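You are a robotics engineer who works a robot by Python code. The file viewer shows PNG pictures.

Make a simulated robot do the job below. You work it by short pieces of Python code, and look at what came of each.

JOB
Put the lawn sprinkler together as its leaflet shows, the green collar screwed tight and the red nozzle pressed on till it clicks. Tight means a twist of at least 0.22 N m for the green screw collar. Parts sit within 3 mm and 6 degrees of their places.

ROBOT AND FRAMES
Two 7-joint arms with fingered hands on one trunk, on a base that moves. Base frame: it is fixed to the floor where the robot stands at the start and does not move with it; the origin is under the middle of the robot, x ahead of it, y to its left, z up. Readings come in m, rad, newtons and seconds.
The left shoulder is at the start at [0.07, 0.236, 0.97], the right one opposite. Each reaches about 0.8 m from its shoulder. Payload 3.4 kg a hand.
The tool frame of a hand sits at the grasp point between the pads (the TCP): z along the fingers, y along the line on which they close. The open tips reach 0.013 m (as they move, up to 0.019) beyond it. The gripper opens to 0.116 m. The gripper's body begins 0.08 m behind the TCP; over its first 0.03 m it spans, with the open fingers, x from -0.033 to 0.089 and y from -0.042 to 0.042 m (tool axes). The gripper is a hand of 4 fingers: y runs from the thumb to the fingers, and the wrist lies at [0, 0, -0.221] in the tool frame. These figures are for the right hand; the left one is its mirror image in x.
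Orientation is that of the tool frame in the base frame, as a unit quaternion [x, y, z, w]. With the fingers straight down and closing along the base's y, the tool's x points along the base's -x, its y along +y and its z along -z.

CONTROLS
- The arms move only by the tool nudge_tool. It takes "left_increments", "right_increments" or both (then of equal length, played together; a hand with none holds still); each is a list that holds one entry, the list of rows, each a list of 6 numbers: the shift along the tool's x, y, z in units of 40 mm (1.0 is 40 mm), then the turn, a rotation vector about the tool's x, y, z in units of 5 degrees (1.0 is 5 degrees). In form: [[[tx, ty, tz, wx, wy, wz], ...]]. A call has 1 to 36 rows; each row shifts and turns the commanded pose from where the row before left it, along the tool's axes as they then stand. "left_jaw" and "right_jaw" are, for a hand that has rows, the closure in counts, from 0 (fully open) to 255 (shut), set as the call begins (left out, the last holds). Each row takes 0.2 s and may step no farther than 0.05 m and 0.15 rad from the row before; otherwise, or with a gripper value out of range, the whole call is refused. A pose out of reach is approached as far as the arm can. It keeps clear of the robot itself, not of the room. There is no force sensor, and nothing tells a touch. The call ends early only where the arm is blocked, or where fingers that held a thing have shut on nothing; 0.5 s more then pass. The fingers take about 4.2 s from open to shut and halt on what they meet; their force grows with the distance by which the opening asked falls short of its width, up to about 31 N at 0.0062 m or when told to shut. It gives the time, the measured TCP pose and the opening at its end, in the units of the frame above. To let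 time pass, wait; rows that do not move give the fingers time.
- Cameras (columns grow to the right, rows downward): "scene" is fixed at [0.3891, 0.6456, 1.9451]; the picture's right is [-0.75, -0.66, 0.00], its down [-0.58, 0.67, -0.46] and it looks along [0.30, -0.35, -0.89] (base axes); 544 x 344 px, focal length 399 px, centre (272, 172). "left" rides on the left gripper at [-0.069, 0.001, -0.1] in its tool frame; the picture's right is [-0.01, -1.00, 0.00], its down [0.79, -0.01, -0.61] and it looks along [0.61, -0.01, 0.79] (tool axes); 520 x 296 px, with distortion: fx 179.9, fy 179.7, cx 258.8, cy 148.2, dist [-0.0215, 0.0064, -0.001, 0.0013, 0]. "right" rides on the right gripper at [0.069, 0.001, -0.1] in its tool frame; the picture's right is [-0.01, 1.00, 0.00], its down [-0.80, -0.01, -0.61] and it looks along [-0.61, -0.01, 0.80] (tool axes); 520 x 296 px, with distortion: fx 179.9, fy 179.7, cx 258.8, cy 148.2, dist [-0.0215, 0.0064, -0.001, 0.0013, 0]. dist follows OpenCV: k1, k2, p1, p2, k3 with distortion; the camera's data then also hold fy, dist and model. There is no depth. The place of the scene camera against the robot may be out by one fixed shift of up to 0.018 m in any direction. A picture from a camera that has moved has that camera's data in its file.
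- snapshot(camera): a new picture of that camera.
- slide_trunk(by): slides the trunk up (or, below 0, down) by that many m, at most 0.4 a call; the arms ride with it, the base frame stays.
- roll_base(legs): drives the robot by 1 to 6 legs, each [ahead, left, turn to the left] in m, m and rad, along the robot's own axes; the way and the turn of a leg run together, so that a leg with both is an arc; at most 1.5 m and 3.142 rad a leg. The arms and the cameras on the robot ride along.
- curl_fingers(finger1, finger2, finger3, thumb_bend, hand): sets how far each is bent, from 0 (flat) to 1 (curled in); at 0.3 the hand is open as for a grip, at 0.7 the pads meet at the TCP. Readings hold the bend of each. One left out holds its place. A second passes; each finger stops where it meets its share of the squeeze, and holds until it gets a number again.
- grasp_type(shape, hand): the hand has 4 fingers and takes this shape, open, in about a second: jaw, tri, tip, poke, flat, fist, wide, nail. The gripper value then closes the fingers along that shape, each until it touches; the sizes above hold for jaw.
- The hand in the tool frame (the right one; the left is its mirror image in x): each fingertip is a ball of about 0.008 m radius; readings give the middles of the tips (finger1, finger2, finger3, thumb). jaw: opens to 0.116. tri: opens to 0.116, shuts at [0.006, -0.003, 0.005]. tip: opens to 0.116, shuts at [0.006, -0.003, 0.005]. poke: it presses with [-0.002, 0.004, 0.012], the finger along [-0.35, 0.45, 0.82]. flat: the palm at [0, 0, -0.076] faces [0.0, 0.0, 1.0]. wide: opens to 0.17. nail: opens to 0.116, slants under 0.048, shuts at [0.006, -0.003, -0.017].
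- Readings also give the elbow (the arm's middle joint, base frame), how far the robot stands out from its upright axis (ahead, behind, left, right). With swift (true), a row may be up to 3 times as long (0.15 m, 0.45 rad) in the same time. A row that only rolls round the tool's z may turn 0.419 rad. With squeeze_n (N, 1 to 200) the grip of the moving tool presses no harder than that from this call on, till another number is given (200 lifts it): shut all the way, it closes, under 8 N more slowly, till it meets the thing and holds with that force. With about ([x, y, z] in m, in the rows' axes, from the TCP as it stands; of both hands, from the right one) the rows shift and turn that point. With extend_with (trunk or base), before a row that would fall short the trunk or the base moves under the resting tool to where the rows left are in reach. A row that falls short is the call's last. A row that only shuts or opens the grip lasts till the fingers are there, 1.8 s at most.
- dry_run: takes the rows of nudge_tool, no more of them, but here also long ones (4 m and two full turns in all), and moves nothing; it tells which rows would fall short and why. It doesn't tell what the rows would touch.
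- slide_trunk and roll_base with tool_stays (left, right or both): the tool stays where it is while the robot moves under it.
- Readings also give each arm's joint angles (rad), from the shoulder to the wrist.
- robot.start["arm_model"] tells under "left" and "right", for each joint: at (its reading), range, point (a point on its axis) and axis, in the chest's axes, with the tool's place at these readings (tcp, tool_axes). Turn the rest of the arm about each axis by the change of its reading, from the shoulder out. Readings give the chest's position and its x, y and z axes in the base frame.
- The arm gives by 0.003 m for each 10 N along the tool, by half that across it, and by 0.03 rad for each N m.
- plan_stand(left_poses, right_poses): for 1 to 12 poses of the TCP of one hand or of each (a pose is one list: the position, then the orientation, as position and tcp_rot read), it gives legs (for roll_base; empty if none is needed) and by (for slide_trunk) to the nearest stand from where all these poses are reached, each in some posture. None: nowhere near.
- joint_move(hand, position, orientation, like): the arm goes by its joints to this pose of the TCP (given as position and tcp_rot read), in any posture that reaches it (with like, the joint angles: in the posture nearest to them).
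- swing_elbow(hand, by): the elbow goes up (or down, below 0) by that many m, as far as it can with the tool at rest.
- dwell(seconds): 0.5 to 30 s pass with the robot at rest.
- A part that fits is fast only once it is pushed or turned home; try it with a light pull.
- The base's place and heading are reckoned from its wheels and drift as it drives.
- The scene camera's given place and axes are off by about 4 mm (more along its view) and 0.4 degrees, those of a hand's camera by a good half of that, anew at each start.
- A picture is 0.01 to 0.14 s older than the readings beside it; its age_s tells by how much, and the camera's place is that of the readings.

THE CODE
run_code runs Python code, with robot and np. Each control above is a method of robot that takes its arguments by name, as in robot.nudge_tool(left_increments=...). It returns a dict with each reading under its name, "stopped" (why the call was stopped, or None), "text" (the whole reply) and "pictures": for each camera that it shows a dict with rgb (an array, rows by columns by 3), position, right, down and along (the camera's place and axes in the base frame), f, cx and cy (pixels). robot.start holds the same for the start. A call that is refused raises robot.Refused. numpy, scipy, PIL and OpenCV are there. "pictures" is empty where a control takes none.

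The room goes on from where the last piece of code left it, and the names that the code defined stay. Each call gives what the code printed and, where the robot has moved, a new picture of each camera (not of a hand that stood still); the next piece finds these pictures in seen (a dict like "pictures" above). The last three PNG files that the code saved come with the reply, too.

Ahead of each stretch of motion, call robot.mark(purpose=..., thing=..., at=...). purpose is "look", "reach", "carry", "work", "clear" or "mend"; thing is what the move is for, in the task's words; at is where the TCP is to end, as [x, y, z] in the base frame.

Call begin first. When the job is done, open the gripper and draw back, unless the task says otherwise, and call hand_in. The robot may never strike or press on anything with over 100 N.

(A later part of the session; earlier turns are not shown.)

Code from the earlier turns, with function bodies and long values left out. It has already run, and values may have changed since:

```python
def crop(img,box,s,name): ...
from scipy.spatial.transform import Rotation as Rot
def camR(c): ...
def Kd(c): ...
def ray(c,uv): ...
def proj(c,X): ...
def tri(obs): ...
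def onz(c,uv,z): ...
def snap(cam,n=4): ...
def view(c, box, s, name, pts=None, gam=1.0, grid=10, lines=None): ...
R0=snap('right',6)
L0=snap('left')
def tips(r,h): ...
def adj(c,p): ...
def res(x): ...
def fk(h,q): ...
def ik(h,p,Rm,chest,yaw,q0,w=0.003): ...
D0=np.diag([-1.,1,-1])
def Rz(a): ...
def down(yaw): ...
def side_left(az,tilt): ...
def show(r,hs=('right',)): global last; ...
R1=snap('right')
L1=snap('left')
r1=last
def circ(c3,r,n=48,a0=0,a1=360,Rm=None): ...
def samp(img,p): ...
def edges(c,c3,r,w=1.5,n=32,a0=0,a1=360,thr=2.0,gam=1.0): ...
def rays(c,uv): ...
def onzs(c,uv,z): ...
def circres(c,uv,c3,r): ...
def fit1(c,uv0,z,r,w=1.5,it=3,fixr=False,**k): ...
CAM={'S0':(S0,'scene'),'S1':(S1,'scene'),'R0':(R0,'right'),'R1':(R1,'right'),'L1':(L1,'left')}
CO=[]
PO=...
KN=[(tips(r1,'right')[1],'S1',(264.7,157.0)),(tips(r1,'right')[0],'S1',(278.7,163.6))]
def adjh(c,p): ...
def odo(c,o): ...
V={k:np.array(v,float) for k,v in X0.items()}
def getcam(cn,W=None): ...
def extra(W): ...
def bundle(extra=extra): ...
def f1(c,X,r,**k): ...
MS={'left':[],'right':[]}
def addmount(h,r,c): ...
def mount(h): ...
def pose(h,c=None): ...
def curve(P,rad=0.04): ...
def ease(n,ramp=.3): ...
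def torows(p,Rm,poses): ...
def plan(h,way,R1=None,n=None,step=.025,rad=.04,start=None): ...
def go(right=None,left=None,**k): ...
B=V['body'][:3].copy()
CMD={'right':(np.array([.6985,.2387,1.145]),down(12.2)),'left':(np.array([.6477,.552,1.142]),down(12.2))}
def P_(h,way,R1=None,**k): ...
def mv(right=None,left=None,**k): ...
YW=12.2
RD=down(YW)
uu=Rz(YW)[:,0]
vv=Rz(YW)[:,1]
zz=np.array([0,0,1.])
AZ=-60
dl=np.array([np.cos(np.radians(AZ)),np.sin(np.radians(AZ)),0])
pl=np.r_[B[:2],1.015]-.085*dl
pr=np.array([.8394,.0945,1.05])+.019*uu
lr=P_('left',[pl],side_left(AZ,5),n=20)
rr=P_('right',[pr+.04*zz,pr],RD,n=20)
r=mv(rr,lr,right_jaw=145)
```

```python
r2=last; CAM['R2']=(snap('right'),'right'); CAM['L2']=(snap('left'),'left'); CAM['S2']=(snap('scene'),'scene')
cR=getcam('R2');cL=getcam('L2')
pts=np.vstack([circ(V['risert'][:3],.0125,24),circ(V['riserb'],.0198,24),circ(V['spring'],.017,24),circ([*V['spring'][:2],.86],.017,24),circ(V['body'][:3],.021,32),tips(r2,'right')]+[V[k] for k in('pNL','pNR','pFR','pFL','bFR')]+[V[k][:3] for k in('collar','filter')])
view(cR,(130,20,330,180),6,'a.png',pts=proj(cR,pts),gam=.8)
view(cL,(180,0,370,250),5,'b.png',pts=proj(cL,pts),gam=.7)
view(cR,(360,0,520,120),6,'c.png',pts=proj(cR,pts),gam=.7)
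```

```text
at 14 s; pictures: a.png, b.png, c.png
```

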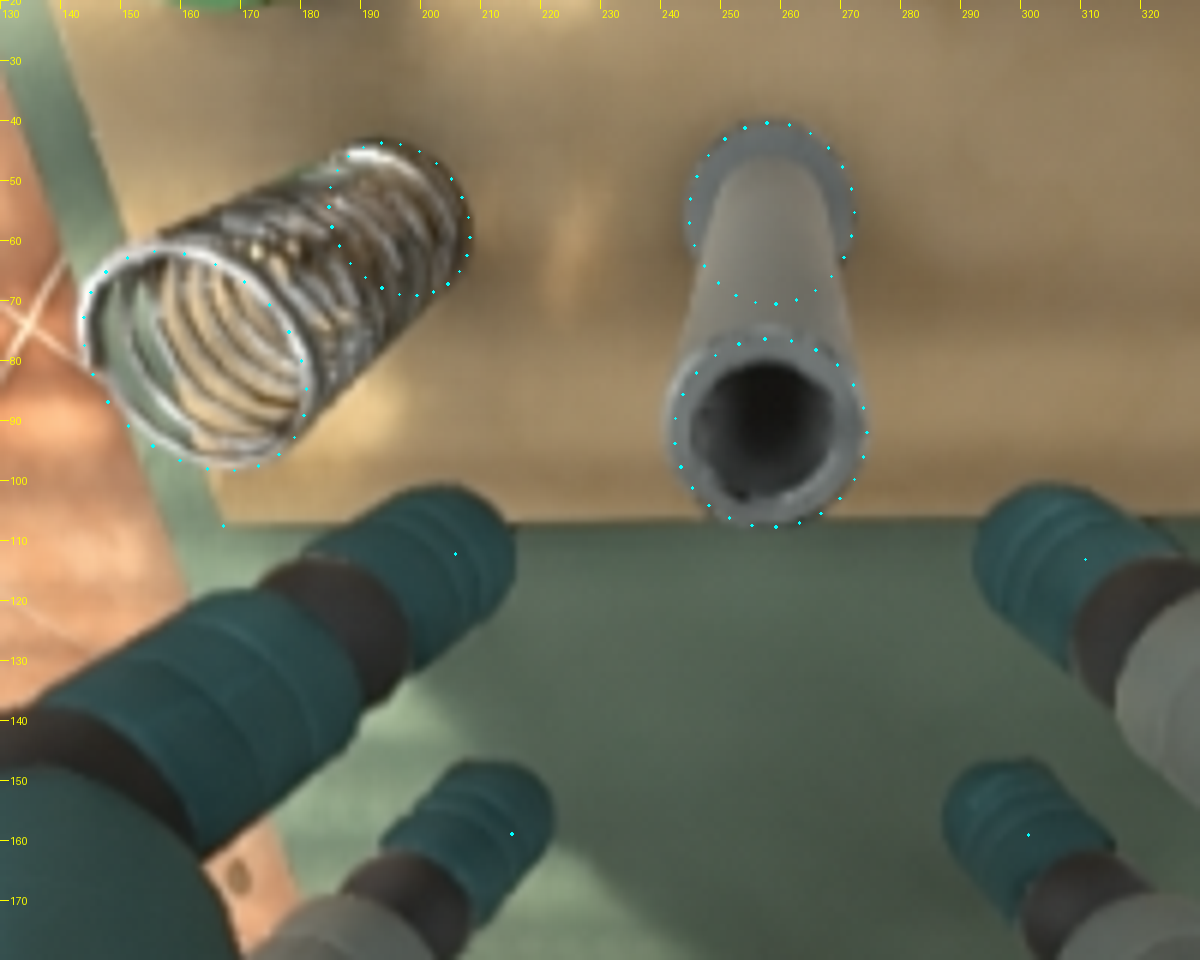

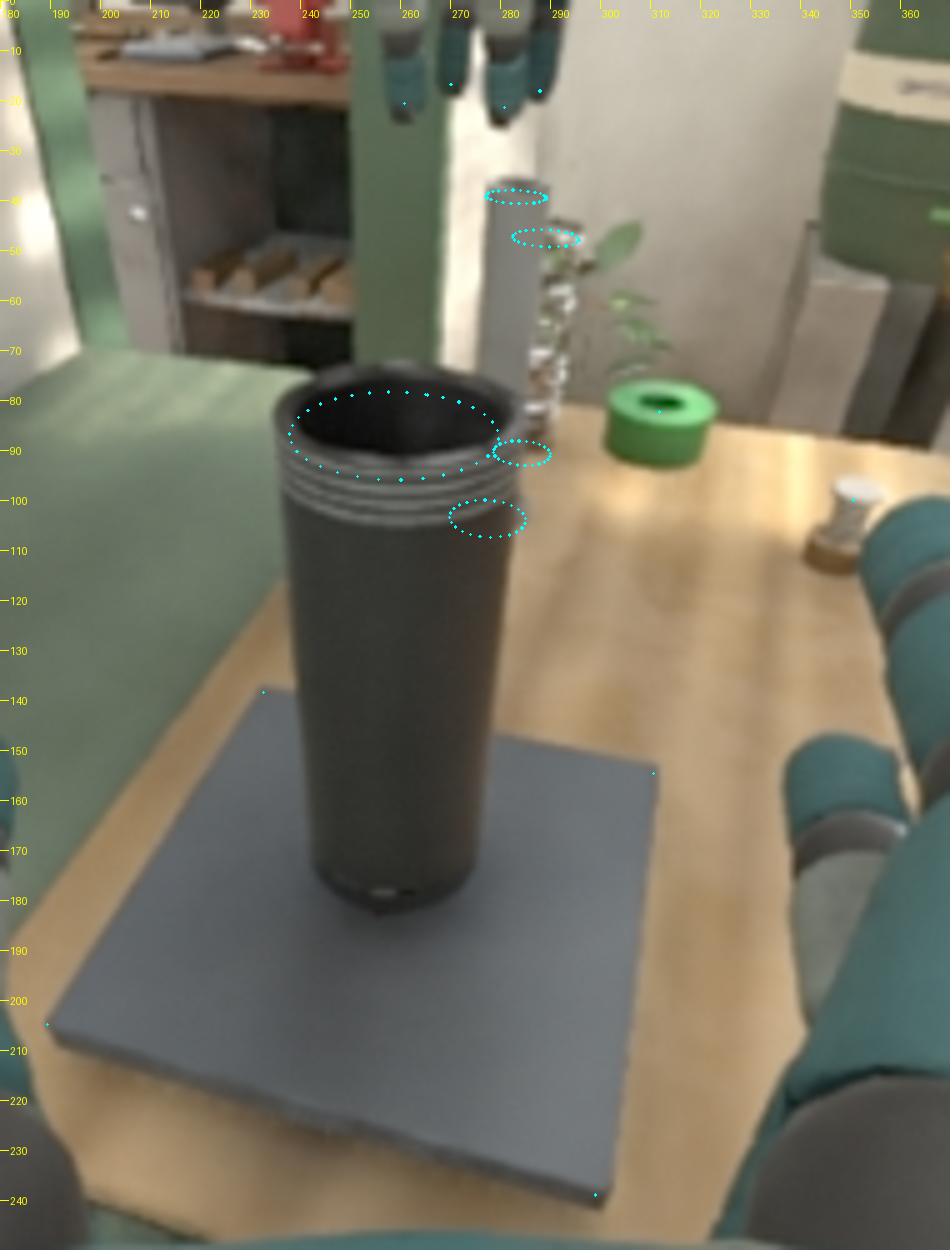

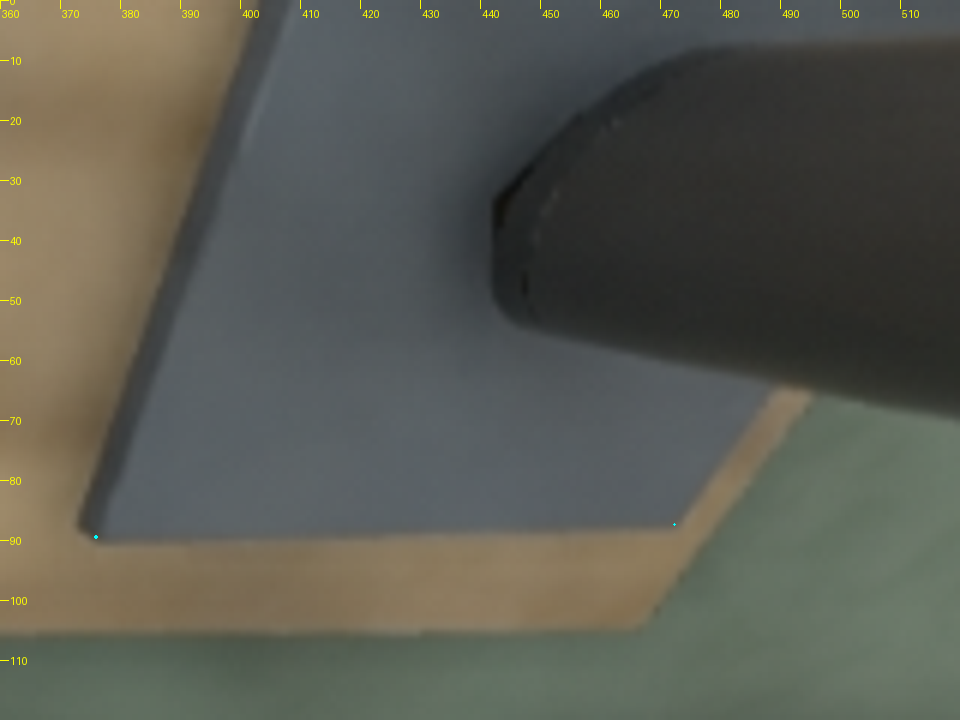

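```python
V['spring']=np.r_[V['spring'],.017]
for n,cn,uv,z,r in [('body','L2',(259,82.5),1.023,.021),('risert','R2',(257,91.5),1.015,.009)]:
    c3,rr,e=fit1(getcam(cn),uv,z,r); CO.append((n,cn,e)); print(n,cn,c3,round(rr,4),len(e))
spe=np.array([(90,290),(120,262),(170,250),(230,268),(280,310),(308,370),(303,425),(270,455),(220,463),(160,440),(110,395),(83,335)])/6+[130,20]
CO.append(('spring','R2',spe))
PO+=[('pFR','R2',(376.6,90.5)),('pFL','R2',(472.8,87.8)),('bFR','R2',(166.5,107.6)),('riserb','R2',(258,55.5)),
('pFR','L2',(231.8,137.2)),('pNR','L2',(311.8,153.0)),('pFL','L2',(189.0,204.6)),('pNL','L2',(301.8,238.8)),('collar','L2',(312.2,80.4)),('filter','L2',(351.6,98.2)),('risert','L2',(283.3,36.8))]
KN+=[(tips(r2,'right')[i],'L2',uv) for i,uv in enumerate([(280.6,21.0),(260.6,20.4),(270.2,16.4),(287.8,17.2)])]
bundle()
cR=getcam('R2');cL=getcam('L2')
print(f1(cR,V['risert'][:3],.013),f1(cR,V['riserb'],.02,a0=100,a1=290))
print('tips px',proj(cR,tips(r2,'right')))
pts=np.vstack([circ(V['risert'][:3],.0125,24),circ(V['riserb'],.0198,24),circ(V['spring'][:3],.017,24),circ([*V['spring'][:2],.862],.017,24),circ(V['body'][:3],.021,32),circ([*V['body'][:2],.89],.024,32),tips(r2,'right')]+[V[k] for k in('pNL','pNR','pFR','pFL','bFR')]+[V[k][:3] for k in('collar','filter')])
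view(cR,(130,20,330,180),6,'a.png',pts=proj(cR,pts),gam=.8)
view(cL,(180,0,370,250),5,'b.png',pts=proj(cL,pts),gam=.7)
```

```text
body L2 [0.7554 0.337  1.023 ] 0.0206 23
risert R2 [0.838 0.093 1.015] 0.0088 26
  pt bNR S0 [0.3899 0.7434]
  pt bNR R0 [-0.1162  0.8873]
  circ spring R2 0.1545159008747854 0.3877739470678751
cost 50.302895721048266
body [0.7552 0.3385 1.0222 0.021 ] +- [0.6 0.9 0.7 0.3]
filter [0.6747 0.0507 0.9024 0.0114] +- [0.7 1.5 1.1 0.5]
collar [ 0.7901 -0.0259  0.8924  0.0133] +- [1.  1.8 1.3 0.8]
risert [0.8381 0.0963 1.0149 0.0089] +- [0.8 1.3 0.9 0.5]
pNL [0.6662 0.3933 0.8787] +- [0.7 1.  1.1]
pNR [0.7005 0.2493 0.8787] +- [0.7 1.2 1.1]
pFR [0.8447 0.284  0.8787] +- [0.8 1.  1.1]
pFL [0.81   0.4276 0.8786] +- [0.8 0.9 1.1]
bNL [0.507  0.3902 0.8635] +- [1.2 1.3 1.4]
bNR [ 0.619  -0.1128  0.8634] +- [1.8 2.2 1.4]
bFR [ 0.9507 -0.0418  0.8635] +- [1.6 2.  1.4]
nozzle [0.5732 0.2544 0.8883] +- [1.2 1.5 1.7]
spring [0.8579 0.0096 0.9801 0.0169] +- [1.1 1.8 1.7 0.6]
riserb [0.8381 0.0963 0.8675] +- [0.8 1.3 1.5]
scene [ 0.0004  0.0038  0.0119 -0.0019  0.0031 -0.0006] +- [3.1 2.5 3.6 2.6 2.8 2.2]
right [ 0.0025  0.0022 -0.0024  0.0041  0.0006 -0.0022] +- [1.2 0.9 1.  2.3 2.  2.1]
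left [-0.0006 -0.0001  0.0001  0.0006  0.0011  0.0005] +- [0.9 0.7 0.9 2.2 2.  2.2]
odo [0.0085 0.0059 0.0076] +- [1.5 2.4 3.5]
(array([0.838 , 0.0968, 1.0149]), np.float64(0.0129), 15) (array([0.8381, 0.0965, 0.8675]), np.float64(0.0201), 27)
tips px [[304.8386 111.7482]
 [296.3066 157.1689]
 [211.7181 156.683 ]
 [202.076  110.4676]]
at 14 s; pictures: a.png, b.png
```

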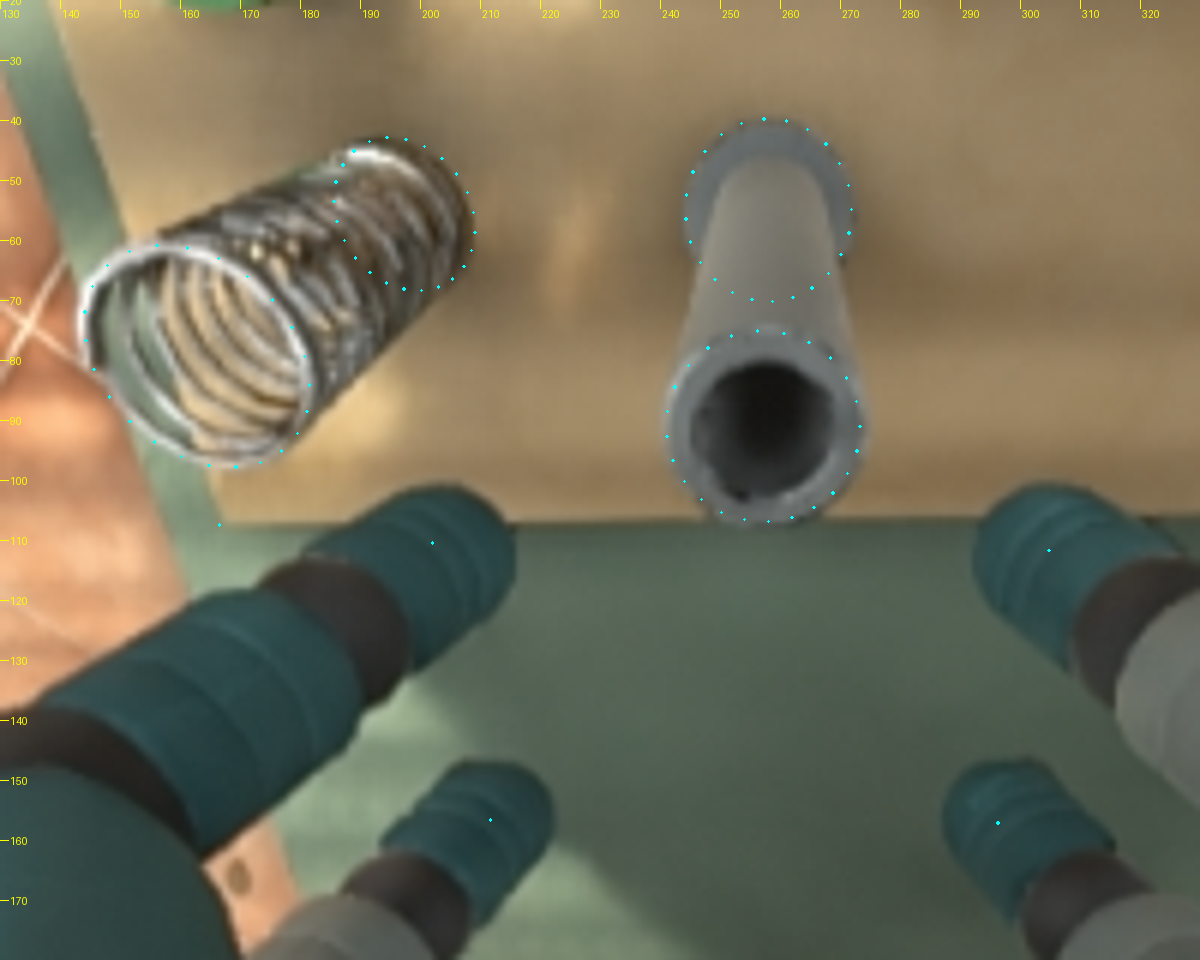

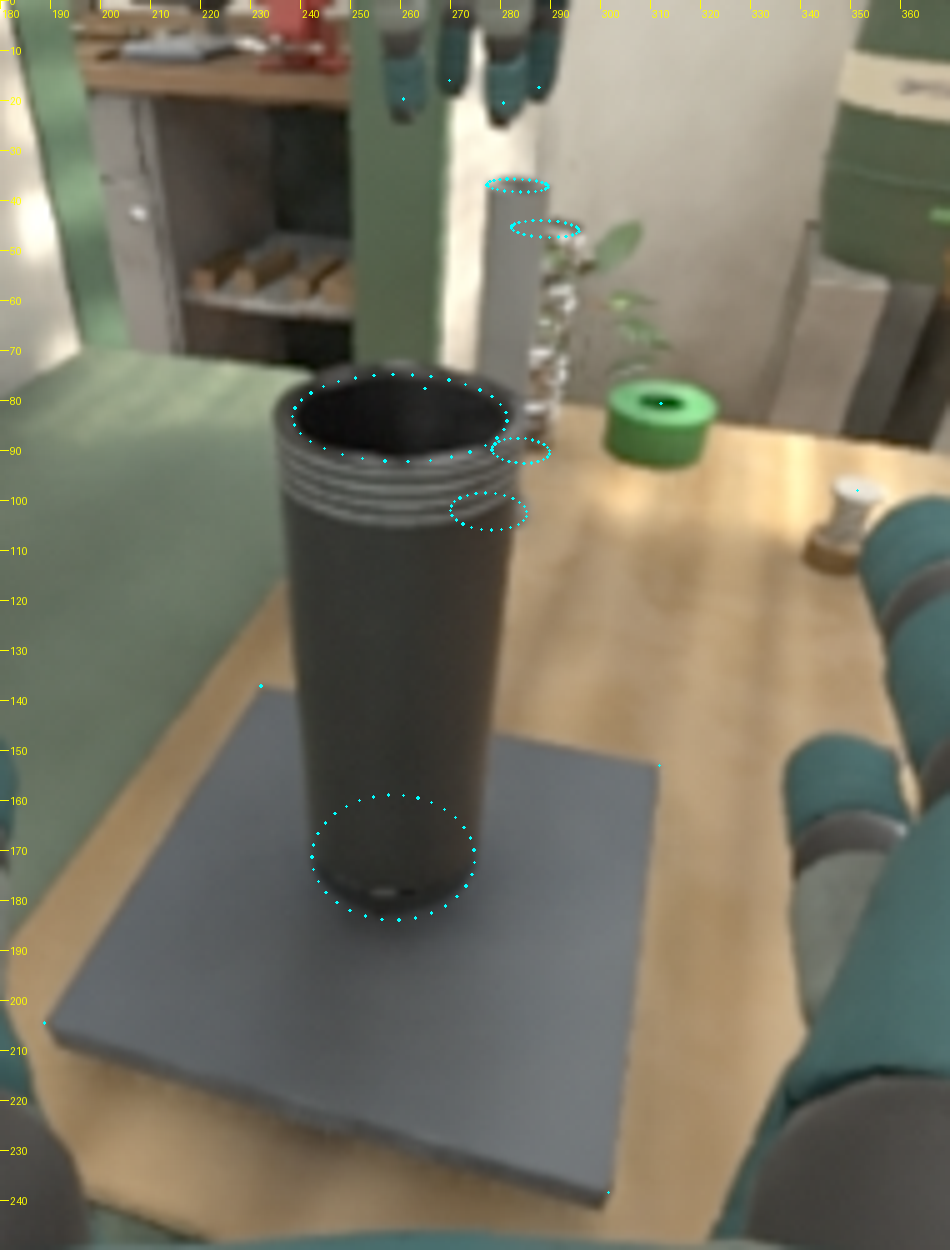

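```python
KN+=[(tips(r2,'right')[i],'R2',uv) for i,uv in enumerate([(304.6,112.6),(297.2,156.4),(212.2,156.6),(203.6,112.6)])][:0]
pg=np.array([.8566,.1004,1.008])
robot.mark(purpose='reach',thing='grey riser',at=pg.tolist())
r=mv(P_('right',[pg],n=5),right_jaw=170)
cR=adjh(snap('right'),V['right'])
c3,rr_,e=fit1(cR,proj(cR,V['risert'][:3])[0],1.015,.009); pc,Rc=pose('right')
inT=Rc.T@(c3-pc); print('riser top in tool',inT,rr_)
if abs(inT[0]-.0192)<.0025 and abs(inT[1])<.0025:
    r=mv([[0]*6],right_jaw=255,squeeze_n=10)
```

```text
t 15.2 stopped None
right [0.8573 0.1004 1.0074] zyx [12.29  0.11 -0.01] w 0.0374 bend [0.57, 0.57, 0.57, 0.57] 
  q [1.929, 0.77, -2.133, 1.539, 1.847, -1.283, -0.915] el [0.6423, -0.1073, 1.3107] 
  tips [[0.0192, 0.0273, 0.0053], [-0.0195, 0.0272, 0.0045], [-0.0192, -0.0269, 0.0049], [0.019, -0.0265, 0.0051]]
  bycam right [0.8568 0.101  1.0083] [12.22  0.16 -0.02]
["right joints allow a turn about the tool's z of: [4.014, -2.094]", 'chest position: [0.291, 0.234, 1.2485]']
  cmd right [0.8566 0.1004 1.008 ] meas-cmd mm [ 0.7  0.  -0.6] [0.2 0.6 0.3] rot mrad [-0.2  2.   1.5] [-0.4  2.7  0.3]
riser top in tool [ 0.0188  0.0006 -0.0067] 0.008787123832221253
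t 17.6 stopped None
right [0.8577 0.1007 1.0071] zyx [12.29  0.11 -0.01] w 0.0159 bend [0.62, 0.71, 0.71, 0.62] 
  q [1.929, 0.77, -2.133, 1.538, 1.847, -1.281, -0.915] el [0.6423, -0.1073, 1.3107] 
  tips [[0.0188, 0.0194, 0.0048], [-0.0188, 0.0066, 0.0037], [-0.0188, -0.0061, 0.004], [0.0192, -0.0177, 0.0037]]
  bycam right [0.8573 0.1011 1.0078] [12.24  0.12  0.  ]
["right joints allow a turn about the tool's z of: [4.014, -2.094]", 'chest position: [0.2911, 0.2342, 1.2485]']
  cmd right [0.8566 0.1004 1.008 ] meas-cmd mm [ 1.1  0.3 -0.9] [ 0.7  0.7 -0.2] rot mrad [-0.2  2.   1.5] [0.  2.2 0.6]
at 18 s; pictures: scene, right
```

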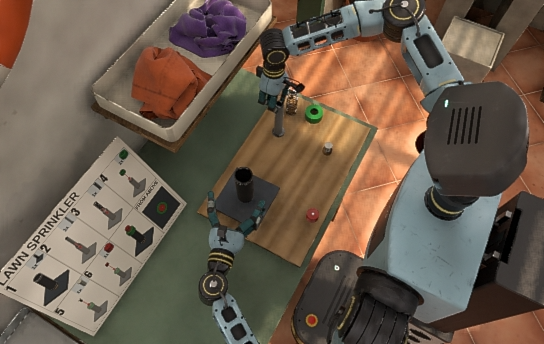

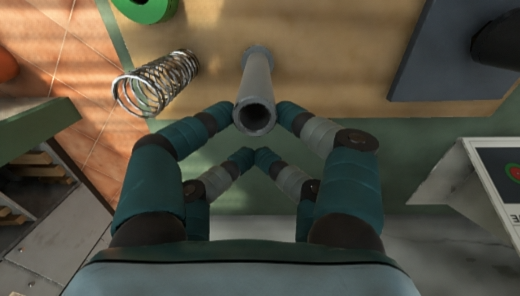

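```python
R3=snap('right')
B=V['body'][:3].copy()
po=np.r_[B[:2],1.177]+.0188*uu-.0008*vv-[.0005,.0003,0]
robot.mark(purpose='carry',thing='grey riser',at=[float(po[0]),float(po[1]),1.047])
p=CMD['right'][0]
rr=P_('right',[p+.07*zz,po+.3*(np.r_[p[:2],po[2]]-po)+.025*zz,po+.022*zz,po],n=18,rad=.05)
r=mv(rr)
def both(tag):
    CAM_['R'+tag]=snap('right'); CAM_['L'+tag]=snap('left')
    return adjh(CAM_['R'+tag],V['right']),dict(getcam('L2'),rgb=CAM_['L'+tag]['rgb'])
CAM_={}
cR,cL=both('4'); r4=last
pc,Rc=pose('right'); fl=pc+Rc@np.array([.0188,.0008,.1445])
pts=np.vstack([circ(B,.021,32),circ(fl,.02,32)])
view(cR,(215,20,305,150),8,'a.png',pts=proj(cR,pts),gam=.6)
view(cL,(210,0,310,120),9,'b.png',pts=proj(cL,pts),gam=.7)
```

```text
t 22.5 stopped None
right [0.7727 0.3407 1.1767] zyx [12.29  0.11 -0.01] w 0.0149 bend [0.62, 0.71, 0.71, 0.63] 
  q [2.105, 0.127, -1.861, 1.211, 2.138, -1.574, -0.564] el [0.6445, 0.0594, 1.3832] 
  tips [[0.0188, 0.0194, 0.0048], [-0.019, 0.0049, 0.0038], [-0.0195, -0.005, 0.0036], [0.0192, -0.0177, 0.0037]]
  bycam right [0.7742 0.3405 1.1769] [12.36  0.03 -0.05]
["right joints allow a turn about the tool's z of: [3.84, -2.443]", 'chest position: [0.2918, 0.2363, 1.2491]']
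  cmd right [0.7733 0.3414 1.177 ] meas-cmd mm [-0.6 -0.7 -0.3] [ 0.9 -0.9 -0.1] rot mrad [-0.2  2.   1.5] [-0.8  0.4  2.9]
at 22 s; pictures: scene, right, a.png, b.png
```

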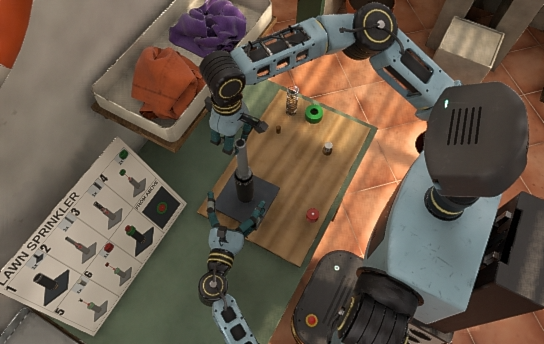

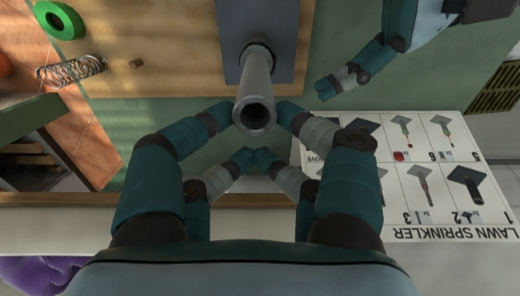

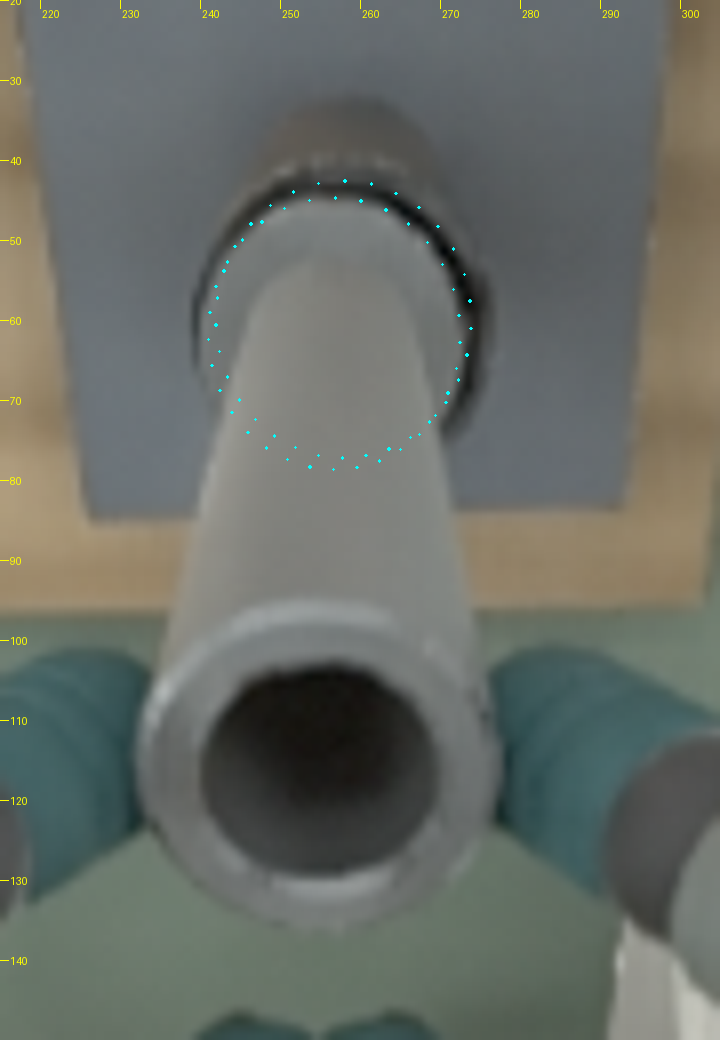

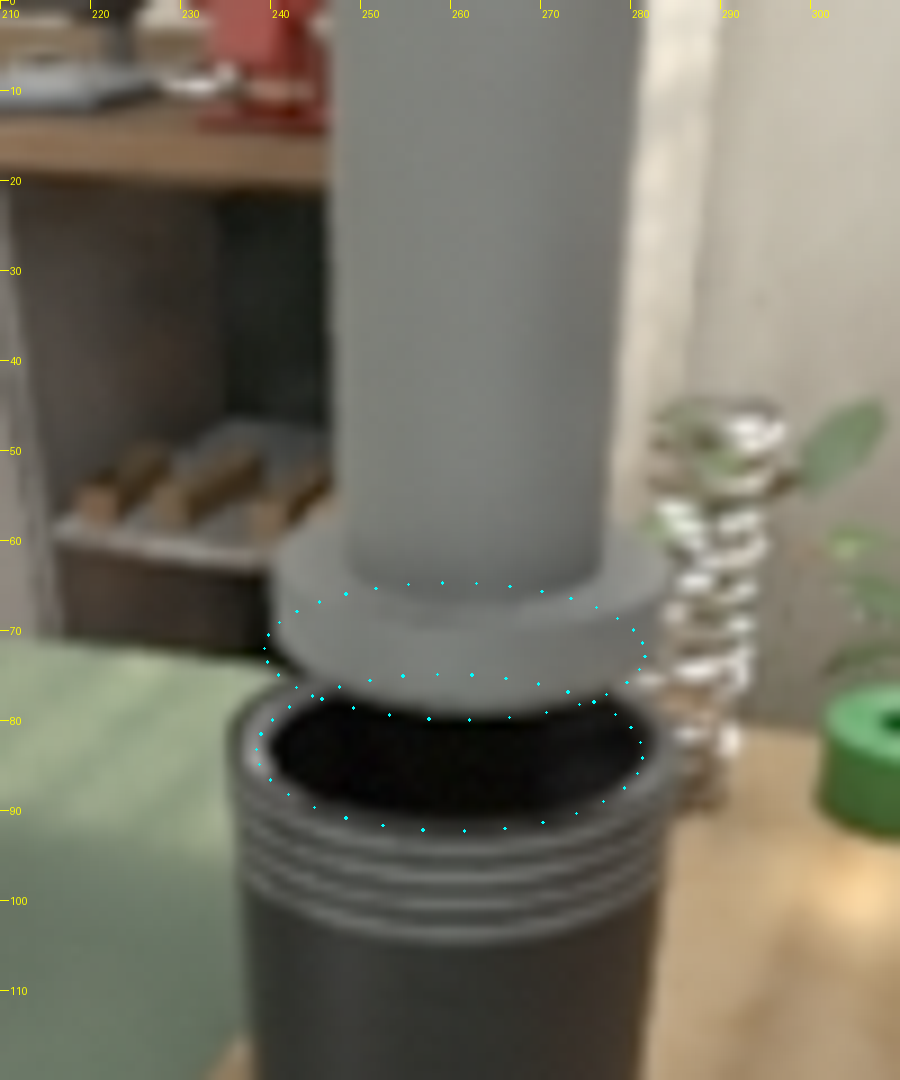

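```python
p=CMD['right'][0]+[.0011,.0021,0]
r=mv(P_('right',[p-.005*zz,p-.032*zz],n=7,rad=.003))
cR,cL=both('5')
pts=np.vstack([circ(B,.021,32)]+[circ(B+z*zz,.0129,16) for z in(.02,.04,.06)])
view(cR,(215,20,305,150),8,'a.png',gam=.6)
view(cL,(210,0,310,120),9,'b.png',pts=proj(cL,pts),gam=.7)
```

```text
t 24.2 stopped None
right [0.7742 0.3427 1.1446] zyx [12.29  0.11 -0.01] w 0.0149 bend [0.62, 0.71, 0.71, 0.63] 
  q [2.07, 0.133, -1.897, 1.257, 2.119, -1.506, -0.548] el [0.6501, 0.062, 1.3751] 
  tips [[0.0188, 0.0194, 0.0048], [-0.019, 0.0049, 0.0038], [-0.0195, -0.005, 0.0036], [0.0192, -0.0177, 0.0037]]
  bycam right [0.7744 0.3419 1.1453] [12.2   0.14 -0.1 ]
["right joints allow a turn about the tool's z of: [3.84, -2.443]", 'chest position: [0.2919, 0.2363, 1.249]']
  cmd right [0.7744 0.3435 1.145 ] meas-cmd mm [-0.2 -0.8 -0.4] [ 0.  -1.6  0.3] rot mrad [-0.2  2.   1.5] [-1.7  2.4 -0. ]
at 24 s; pictures: scene, right, a.png, b.png
```

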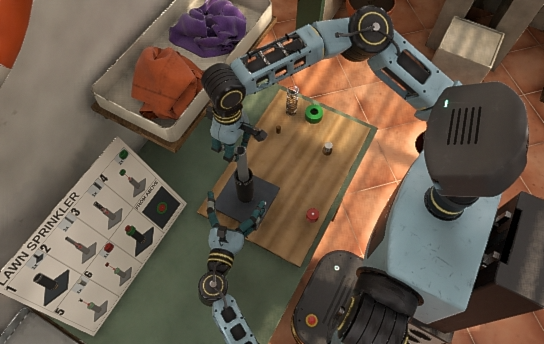

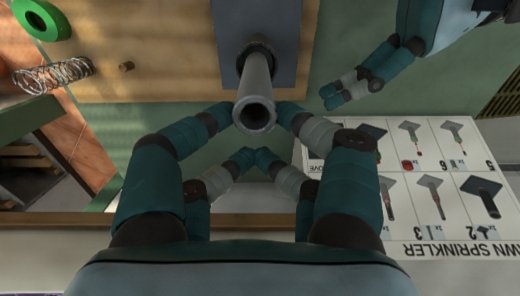

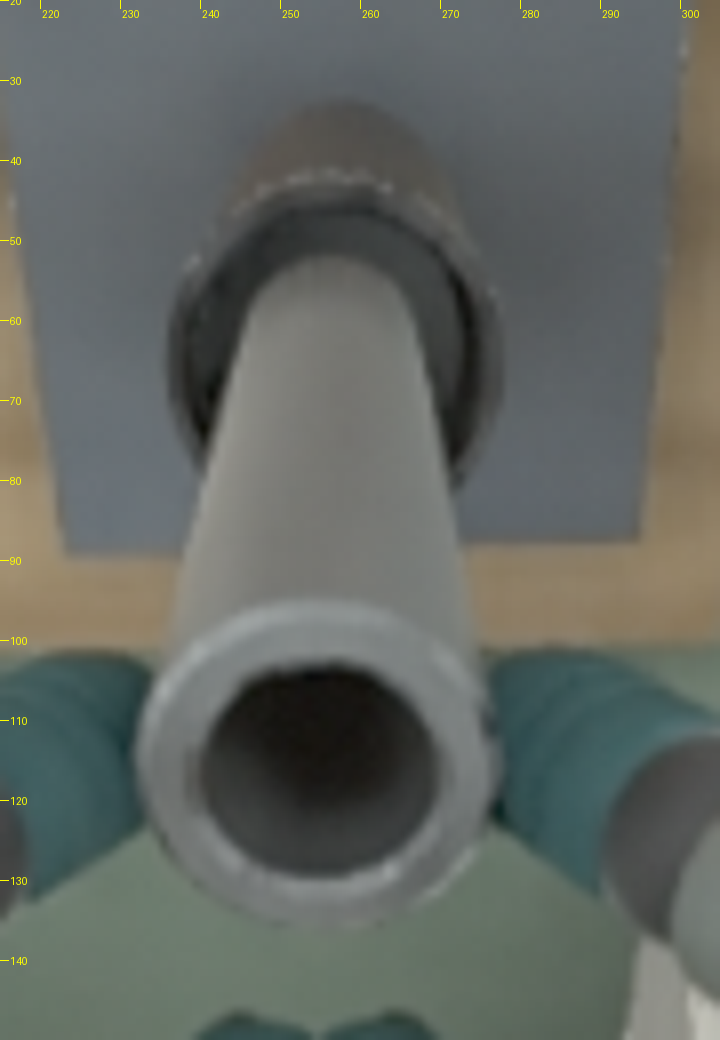

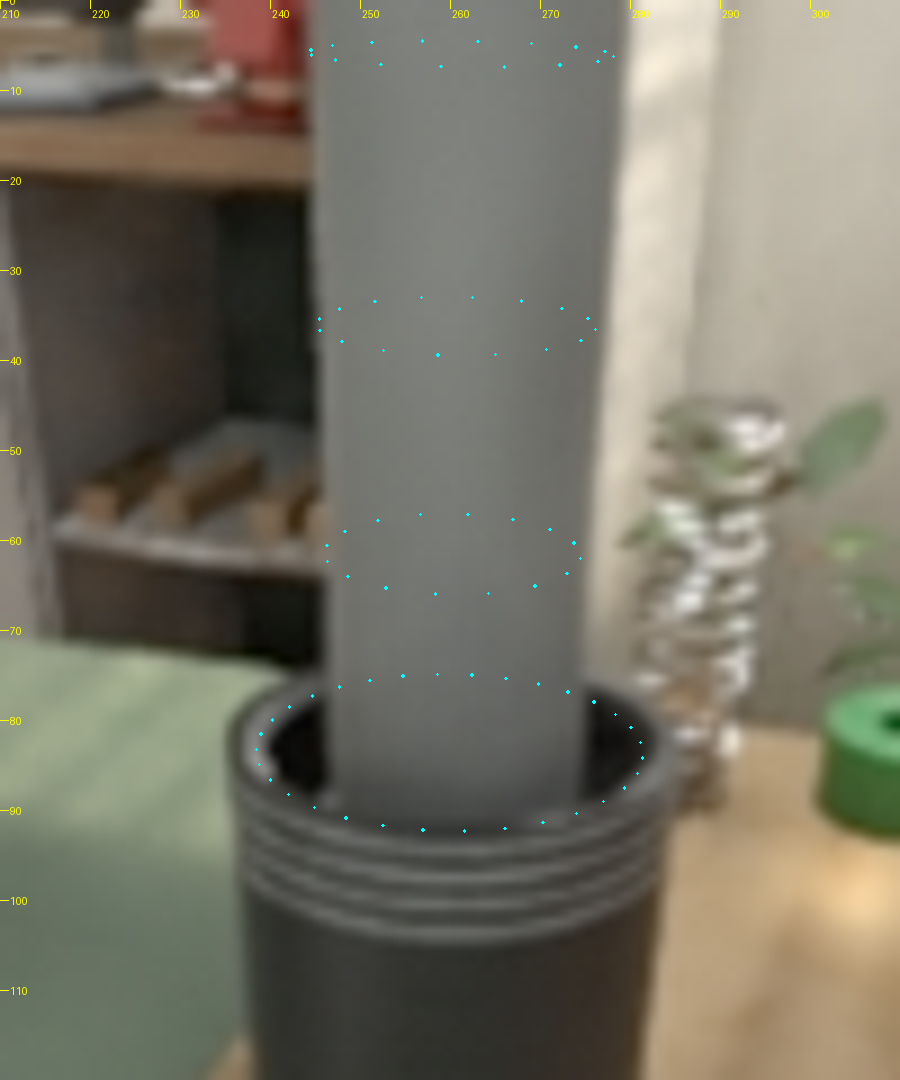

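```python
p=CMD['right'][0].copy(); p[2]=1.044; p[:2]+=[.0002,.0003]
r=mv(P_('right',[p],n=9))
cR,cL=both('6')
pts=np.vstack([circ(B,.021,32),tips(r,'right')])
view(cR,(215,20,305,150),8,'a.png',gam=.6)
view(cL,(200,0,320,120),8,'b.png',pts=proj(cL,pts),gam=.7)
```

```text
t 26.3 stopped None
right [0.7744 0.3431 1.0455] zyx [12.29  0.11 -0.01] w 0.015 bend [0.62, 0.71, 0.71, 0.63] 
  q [1.922, 0.134, -1.988, 1.342, 2.005, -1.316, -0.494] el [0.6663, 0.0649, 1.331] 
  tips [[0.0191, 0.0185, 0.004], [-0.019, 0.0049, 0.0038], [-0.0195, -0.005, 0.0036], [0.0192, -0.0177, 0.0037]]
  bycam right [0.774  0.3439 1.0451] [12.26  0.13 -0.05]
["right joints allow a turn about the tool's z of: [3.84, -2.443]", 'chest position: [0.2896, 0.2355, 1.2484]']
  cmd right [0.7746 0.3438 1.044 ] meas-cmd mm [-0.2 -0.7  1.5] [-0.6  0.   1.1] rot mrad [-0.2  2.   1.5] [-0.9  2.3  1.1]
at 26 s; pictures: scene, right, a.png, b.png
```

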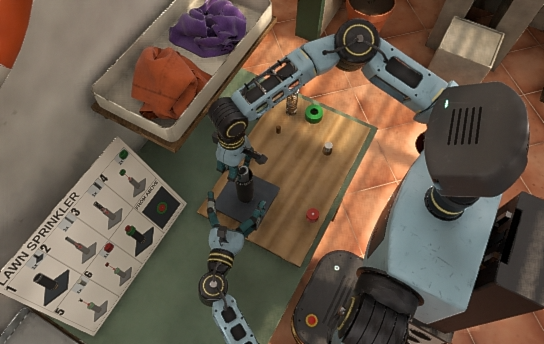

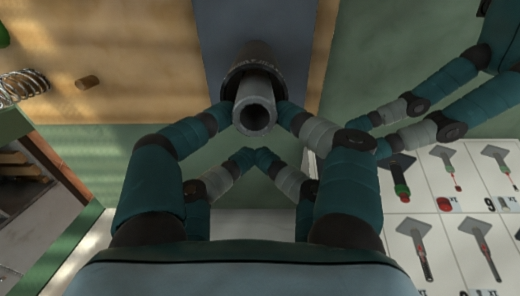

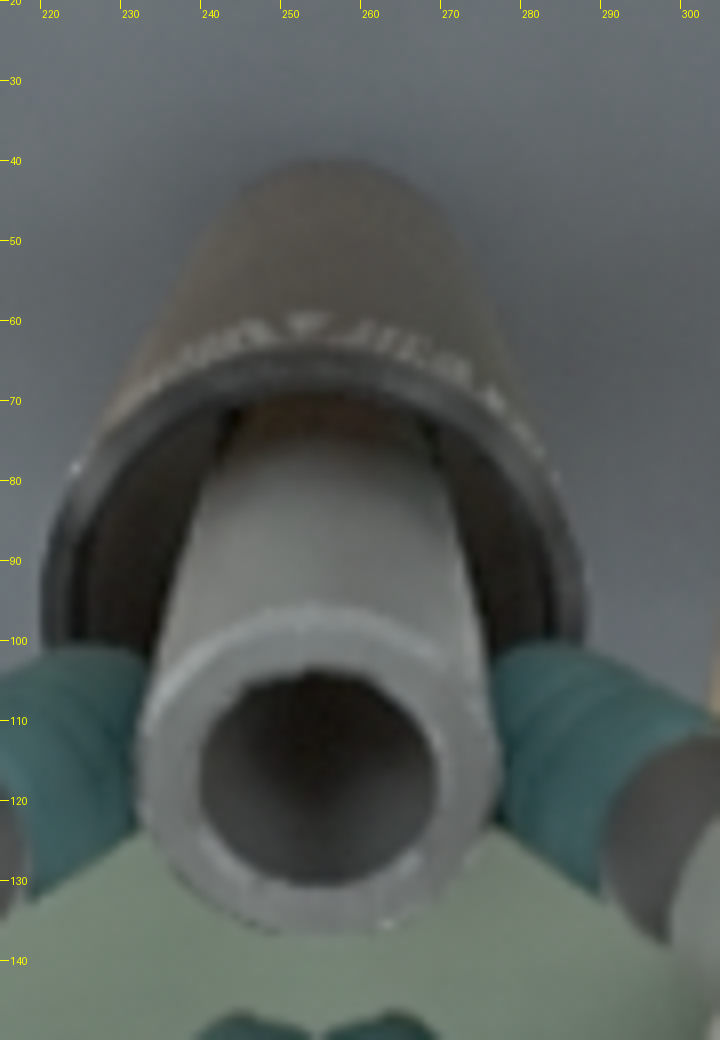

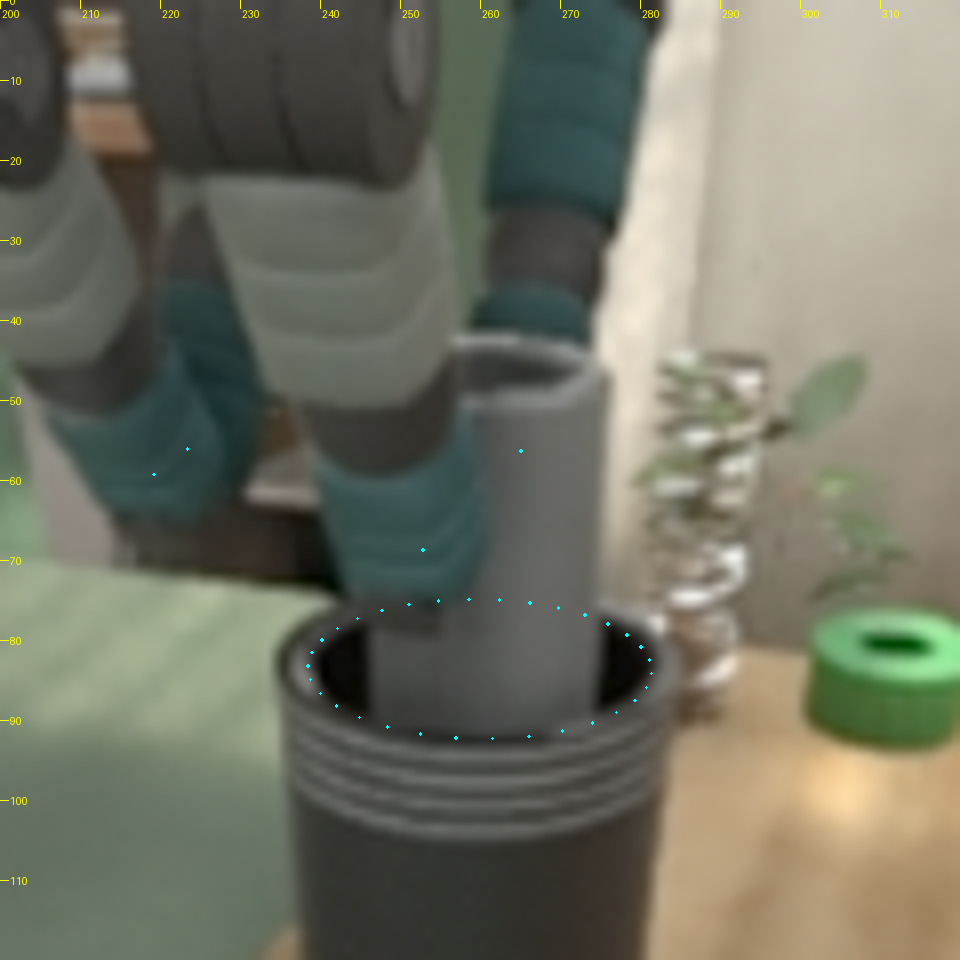

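```python
robot.mark(purpose='clear',thing='grey riser',at=(CMD['right'][0]+.04*zz).tolist())
r=mv([[0]*6],right_jaw=150)
ps=np.array([.8578,.0094,1.015])
robot.mark(purpose='reach',thing='spring',at=[.8578,.0094,.975])
p=CMD['right'][0]
r=mv(P_('right',[p+.055*zz,ps+.05*zz,ps],n=16,rad=.03))
cR,cL=both('7'); r7=last
pts=np.vstack([circ(V['spring'][:3],.017,32),circ([*V['spring'][:2],.8635],.017,32),circ(B,.021,32),circ(B+.031*zz,.0129,24)])
view(cR,(215,30,305,130),10,'a.png',pts=proj(cR,pts),gam=.8)
view(cL,(200,0,320,120),8,'b.png',pts=proj(cL,pts),gam=.7)
```

```text
t 27.4 stopped None
right [0.775  0.3425 1.0441] zyx [12.29  0.11 -0.01] w 0.0482 bend [0.53, 0.54, 0.54, 0.53] 
  q [1.92, 0.134, -1.99, 1.344, 2.004, -1.312, -0.492] el [0.6662, 0.0663, 1.332] 
  tips [[0.0194, 0.0316, 0.0046], [-0.0193, 0.0311, 0.0041], [-0.0192, -0.0313, 0.0045], [0.0185, -0.0326, 0.0032]]
  bycam right [0.7747 0.3426 1.0432] [12.31  0.13 -0.05]
["right joints allow a turn about the tool's z of: [3.84, -2.443]", 'chest position: [0.2911, 0.2366, 1.2488]']
  cmd right [0.7746 0.3438 1.044 ] meas-cmd mm [ 0.4 -1.3  0.1] [ 0.1 -1.2 -0.8] rot mrad [-0.2  2.   1.5] [-0.9  2.3  1.8]
t 31.7 stopped None
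right [0.8594 0.0076 1.0157] zyx [12.29  0.11 -0.01] w 0.0482 bend [0.54, 0.54, 0.54, 0.53] 
  q [1.955, 1.011, -2.124, 1.569, 1.777, -1.353, -1.091] el [0.6084, -0.162, 1.3007] 
  tips [[0.0193, 0.031, 0.0043], [-0.0192, 0.0316, 0.0045], [-0.0187, -0.0312, 0.0048], [0.0201, -0.032, 0.0036]]
  bycam right [0.8591 0.0071 1.0151] [12.28  0.1  -0.05]
["right joints allow a turn about the tool's z of: [4.189, -1.92]", 'chest position: [0.2918, 0.2343, 1.2495]']
  cmd right [0.8578 0.0094 1.015 ] meas-cmd mm [ 1.6 -1.8  0.7] [ 1.3 -2.3  0.1] rot mrad [-0.2  2.   1.5] [-0.8  1.8  1.4]
at 32 s; pictures: scene, right, a.png, b.png
```

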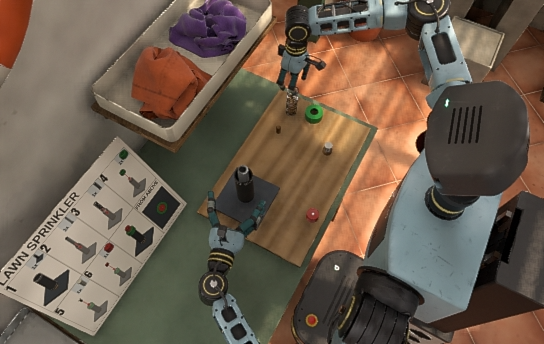

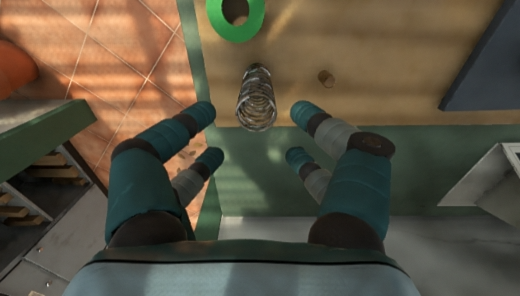

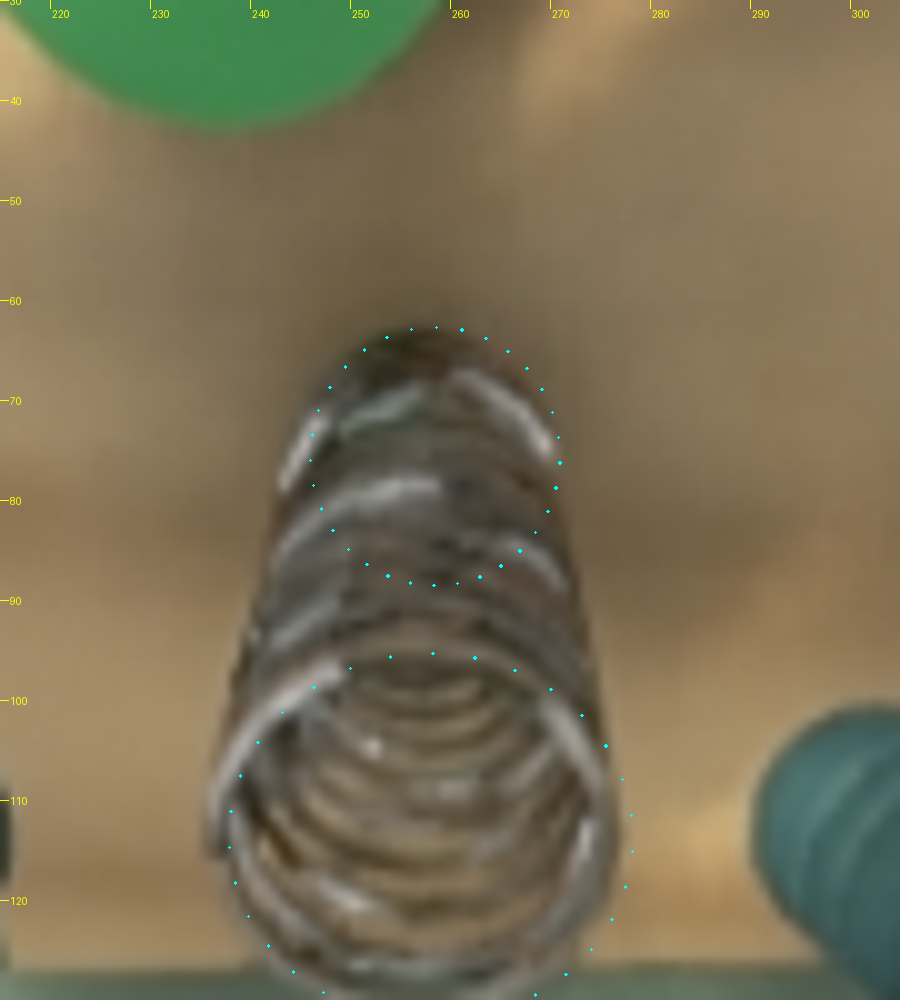

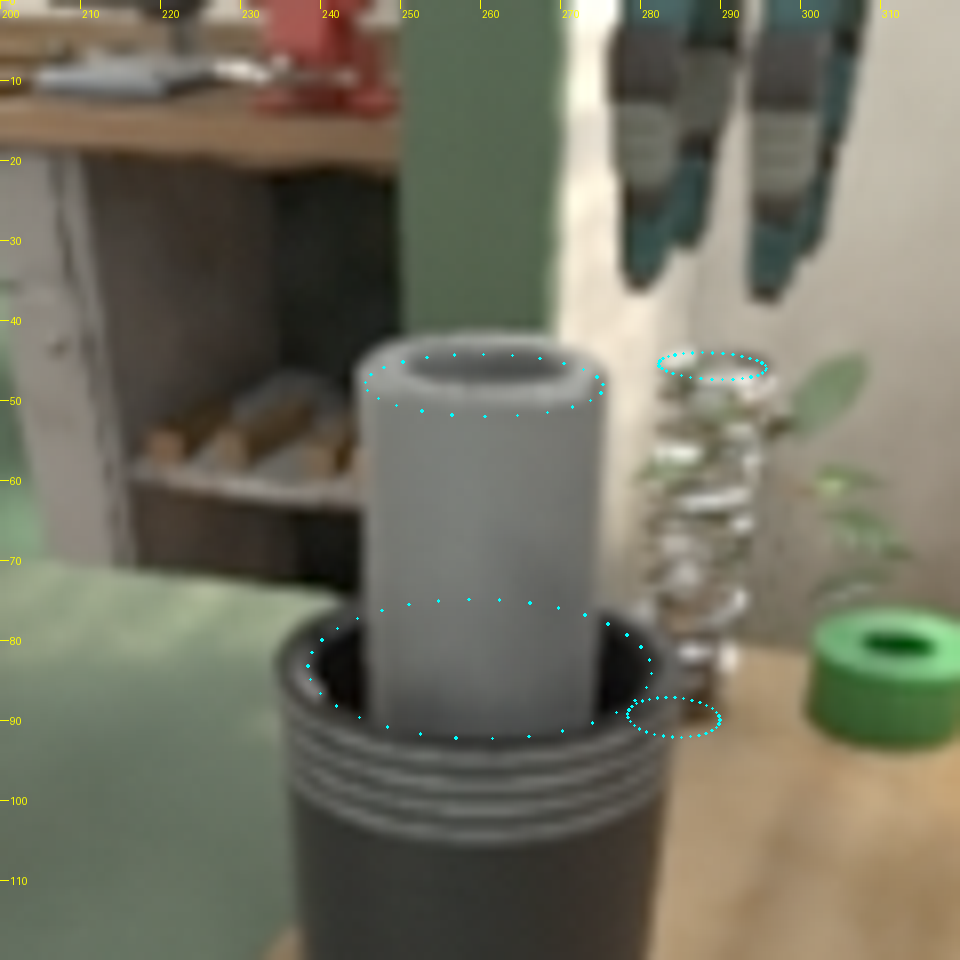

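```python
p=CMD['right'][0]-.001*uu+.0013*vv; p[2]=.974
robot.mark(purpose='reach',thing='spring',at=p.tolist())
r=mv(P_('right',[p],n=5),right_jaw=175)
r=mv([[0]*6],right_jaw=255,squeeze_n=8)
cR,cL=both('8'); r8=last
pc,Rc=pose('right')
pts=np.vstack([circ(pc+.006*zz,.017,32),circ([*pc[:2],.8635],.017,32)])
view(cR,(200,40,310,180),8,'a.png',pts=proj(cR,pts),gam=.8)
view(cL,(250,0,330,110),8,'b.png',pts=proj(cL,pts),gam=.7)
```

```text
t 33.1 stopped None
right [0.8568 0.0094 0.9742] zyx [12.29  0.11 -0.01] w 0.0359 bend [0.58, 0.57, 0.58, 0.58] 
  q [1.864, 0.998, -2.133, 1.564, 1.738, -1.264, -1.077] el [0.6126, -0.1589, 1.2842] 
  tips [[0.0194, 0.0264, 0.0038], [-0.0199, 0.0269, 0.0047], [-0.0189, -0.0264, 0.0049], [0.019, -0.0254, 0.0053]]
  bycam right [0.857  0.0099 0.9732] [12.31  0.19 -0.03]
["right joints allow a turn about the tool's z of: [4.014, -1.92]", 'chest position: [0.2918, 0.2342, 1.2495]']
  cmd right [0.8565 0.0105 0.974 ] meas-cmd mm [ 0.3 -1.1  0.2] [ 0.4 -0.5 -0.8] rot mrad [-0.2  2.   1.5] [-0.5  3.3  1.9]
t 34.5 stopped None
right [0.8569 0.0094 0.9739] zyx [12.29  0.11 -0.01] w 0.0157 bend [0.65, 0.64, 0.65, 0.65] 
  q [1.864, 1.0, -2.133, 1.564, 1.738, -1.262, -1.077] el [0.6126, -0.1589, 1.2842] 
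  tips [[0.0188, 0.016, 0.0031], [-0.0194, 0.0175, 0.0046], [-0.0186, -0.0165, 0.0038], [0.0187, -0.0141, 0.0041]]
  bycam right [0.8571 0.0098 0.973 ] [12.3   0.17 -0.  ]
["right joints allow a turn about the tool's z of: [4.014, -1.92]", 'chest position: [0.292, 0.2342, 1.2495]']
  cmd right [0.8565 0.0105 0.974 ] meas-cmd mm [ 0.4 -1.1 -0.1] [ 0.5 -0.6 -1. ] rot mrad [-0.2  2.   1.5] [-0.1  2.9  1.7]
at 35 s; pictures: scene, right, a.png, b.png
```

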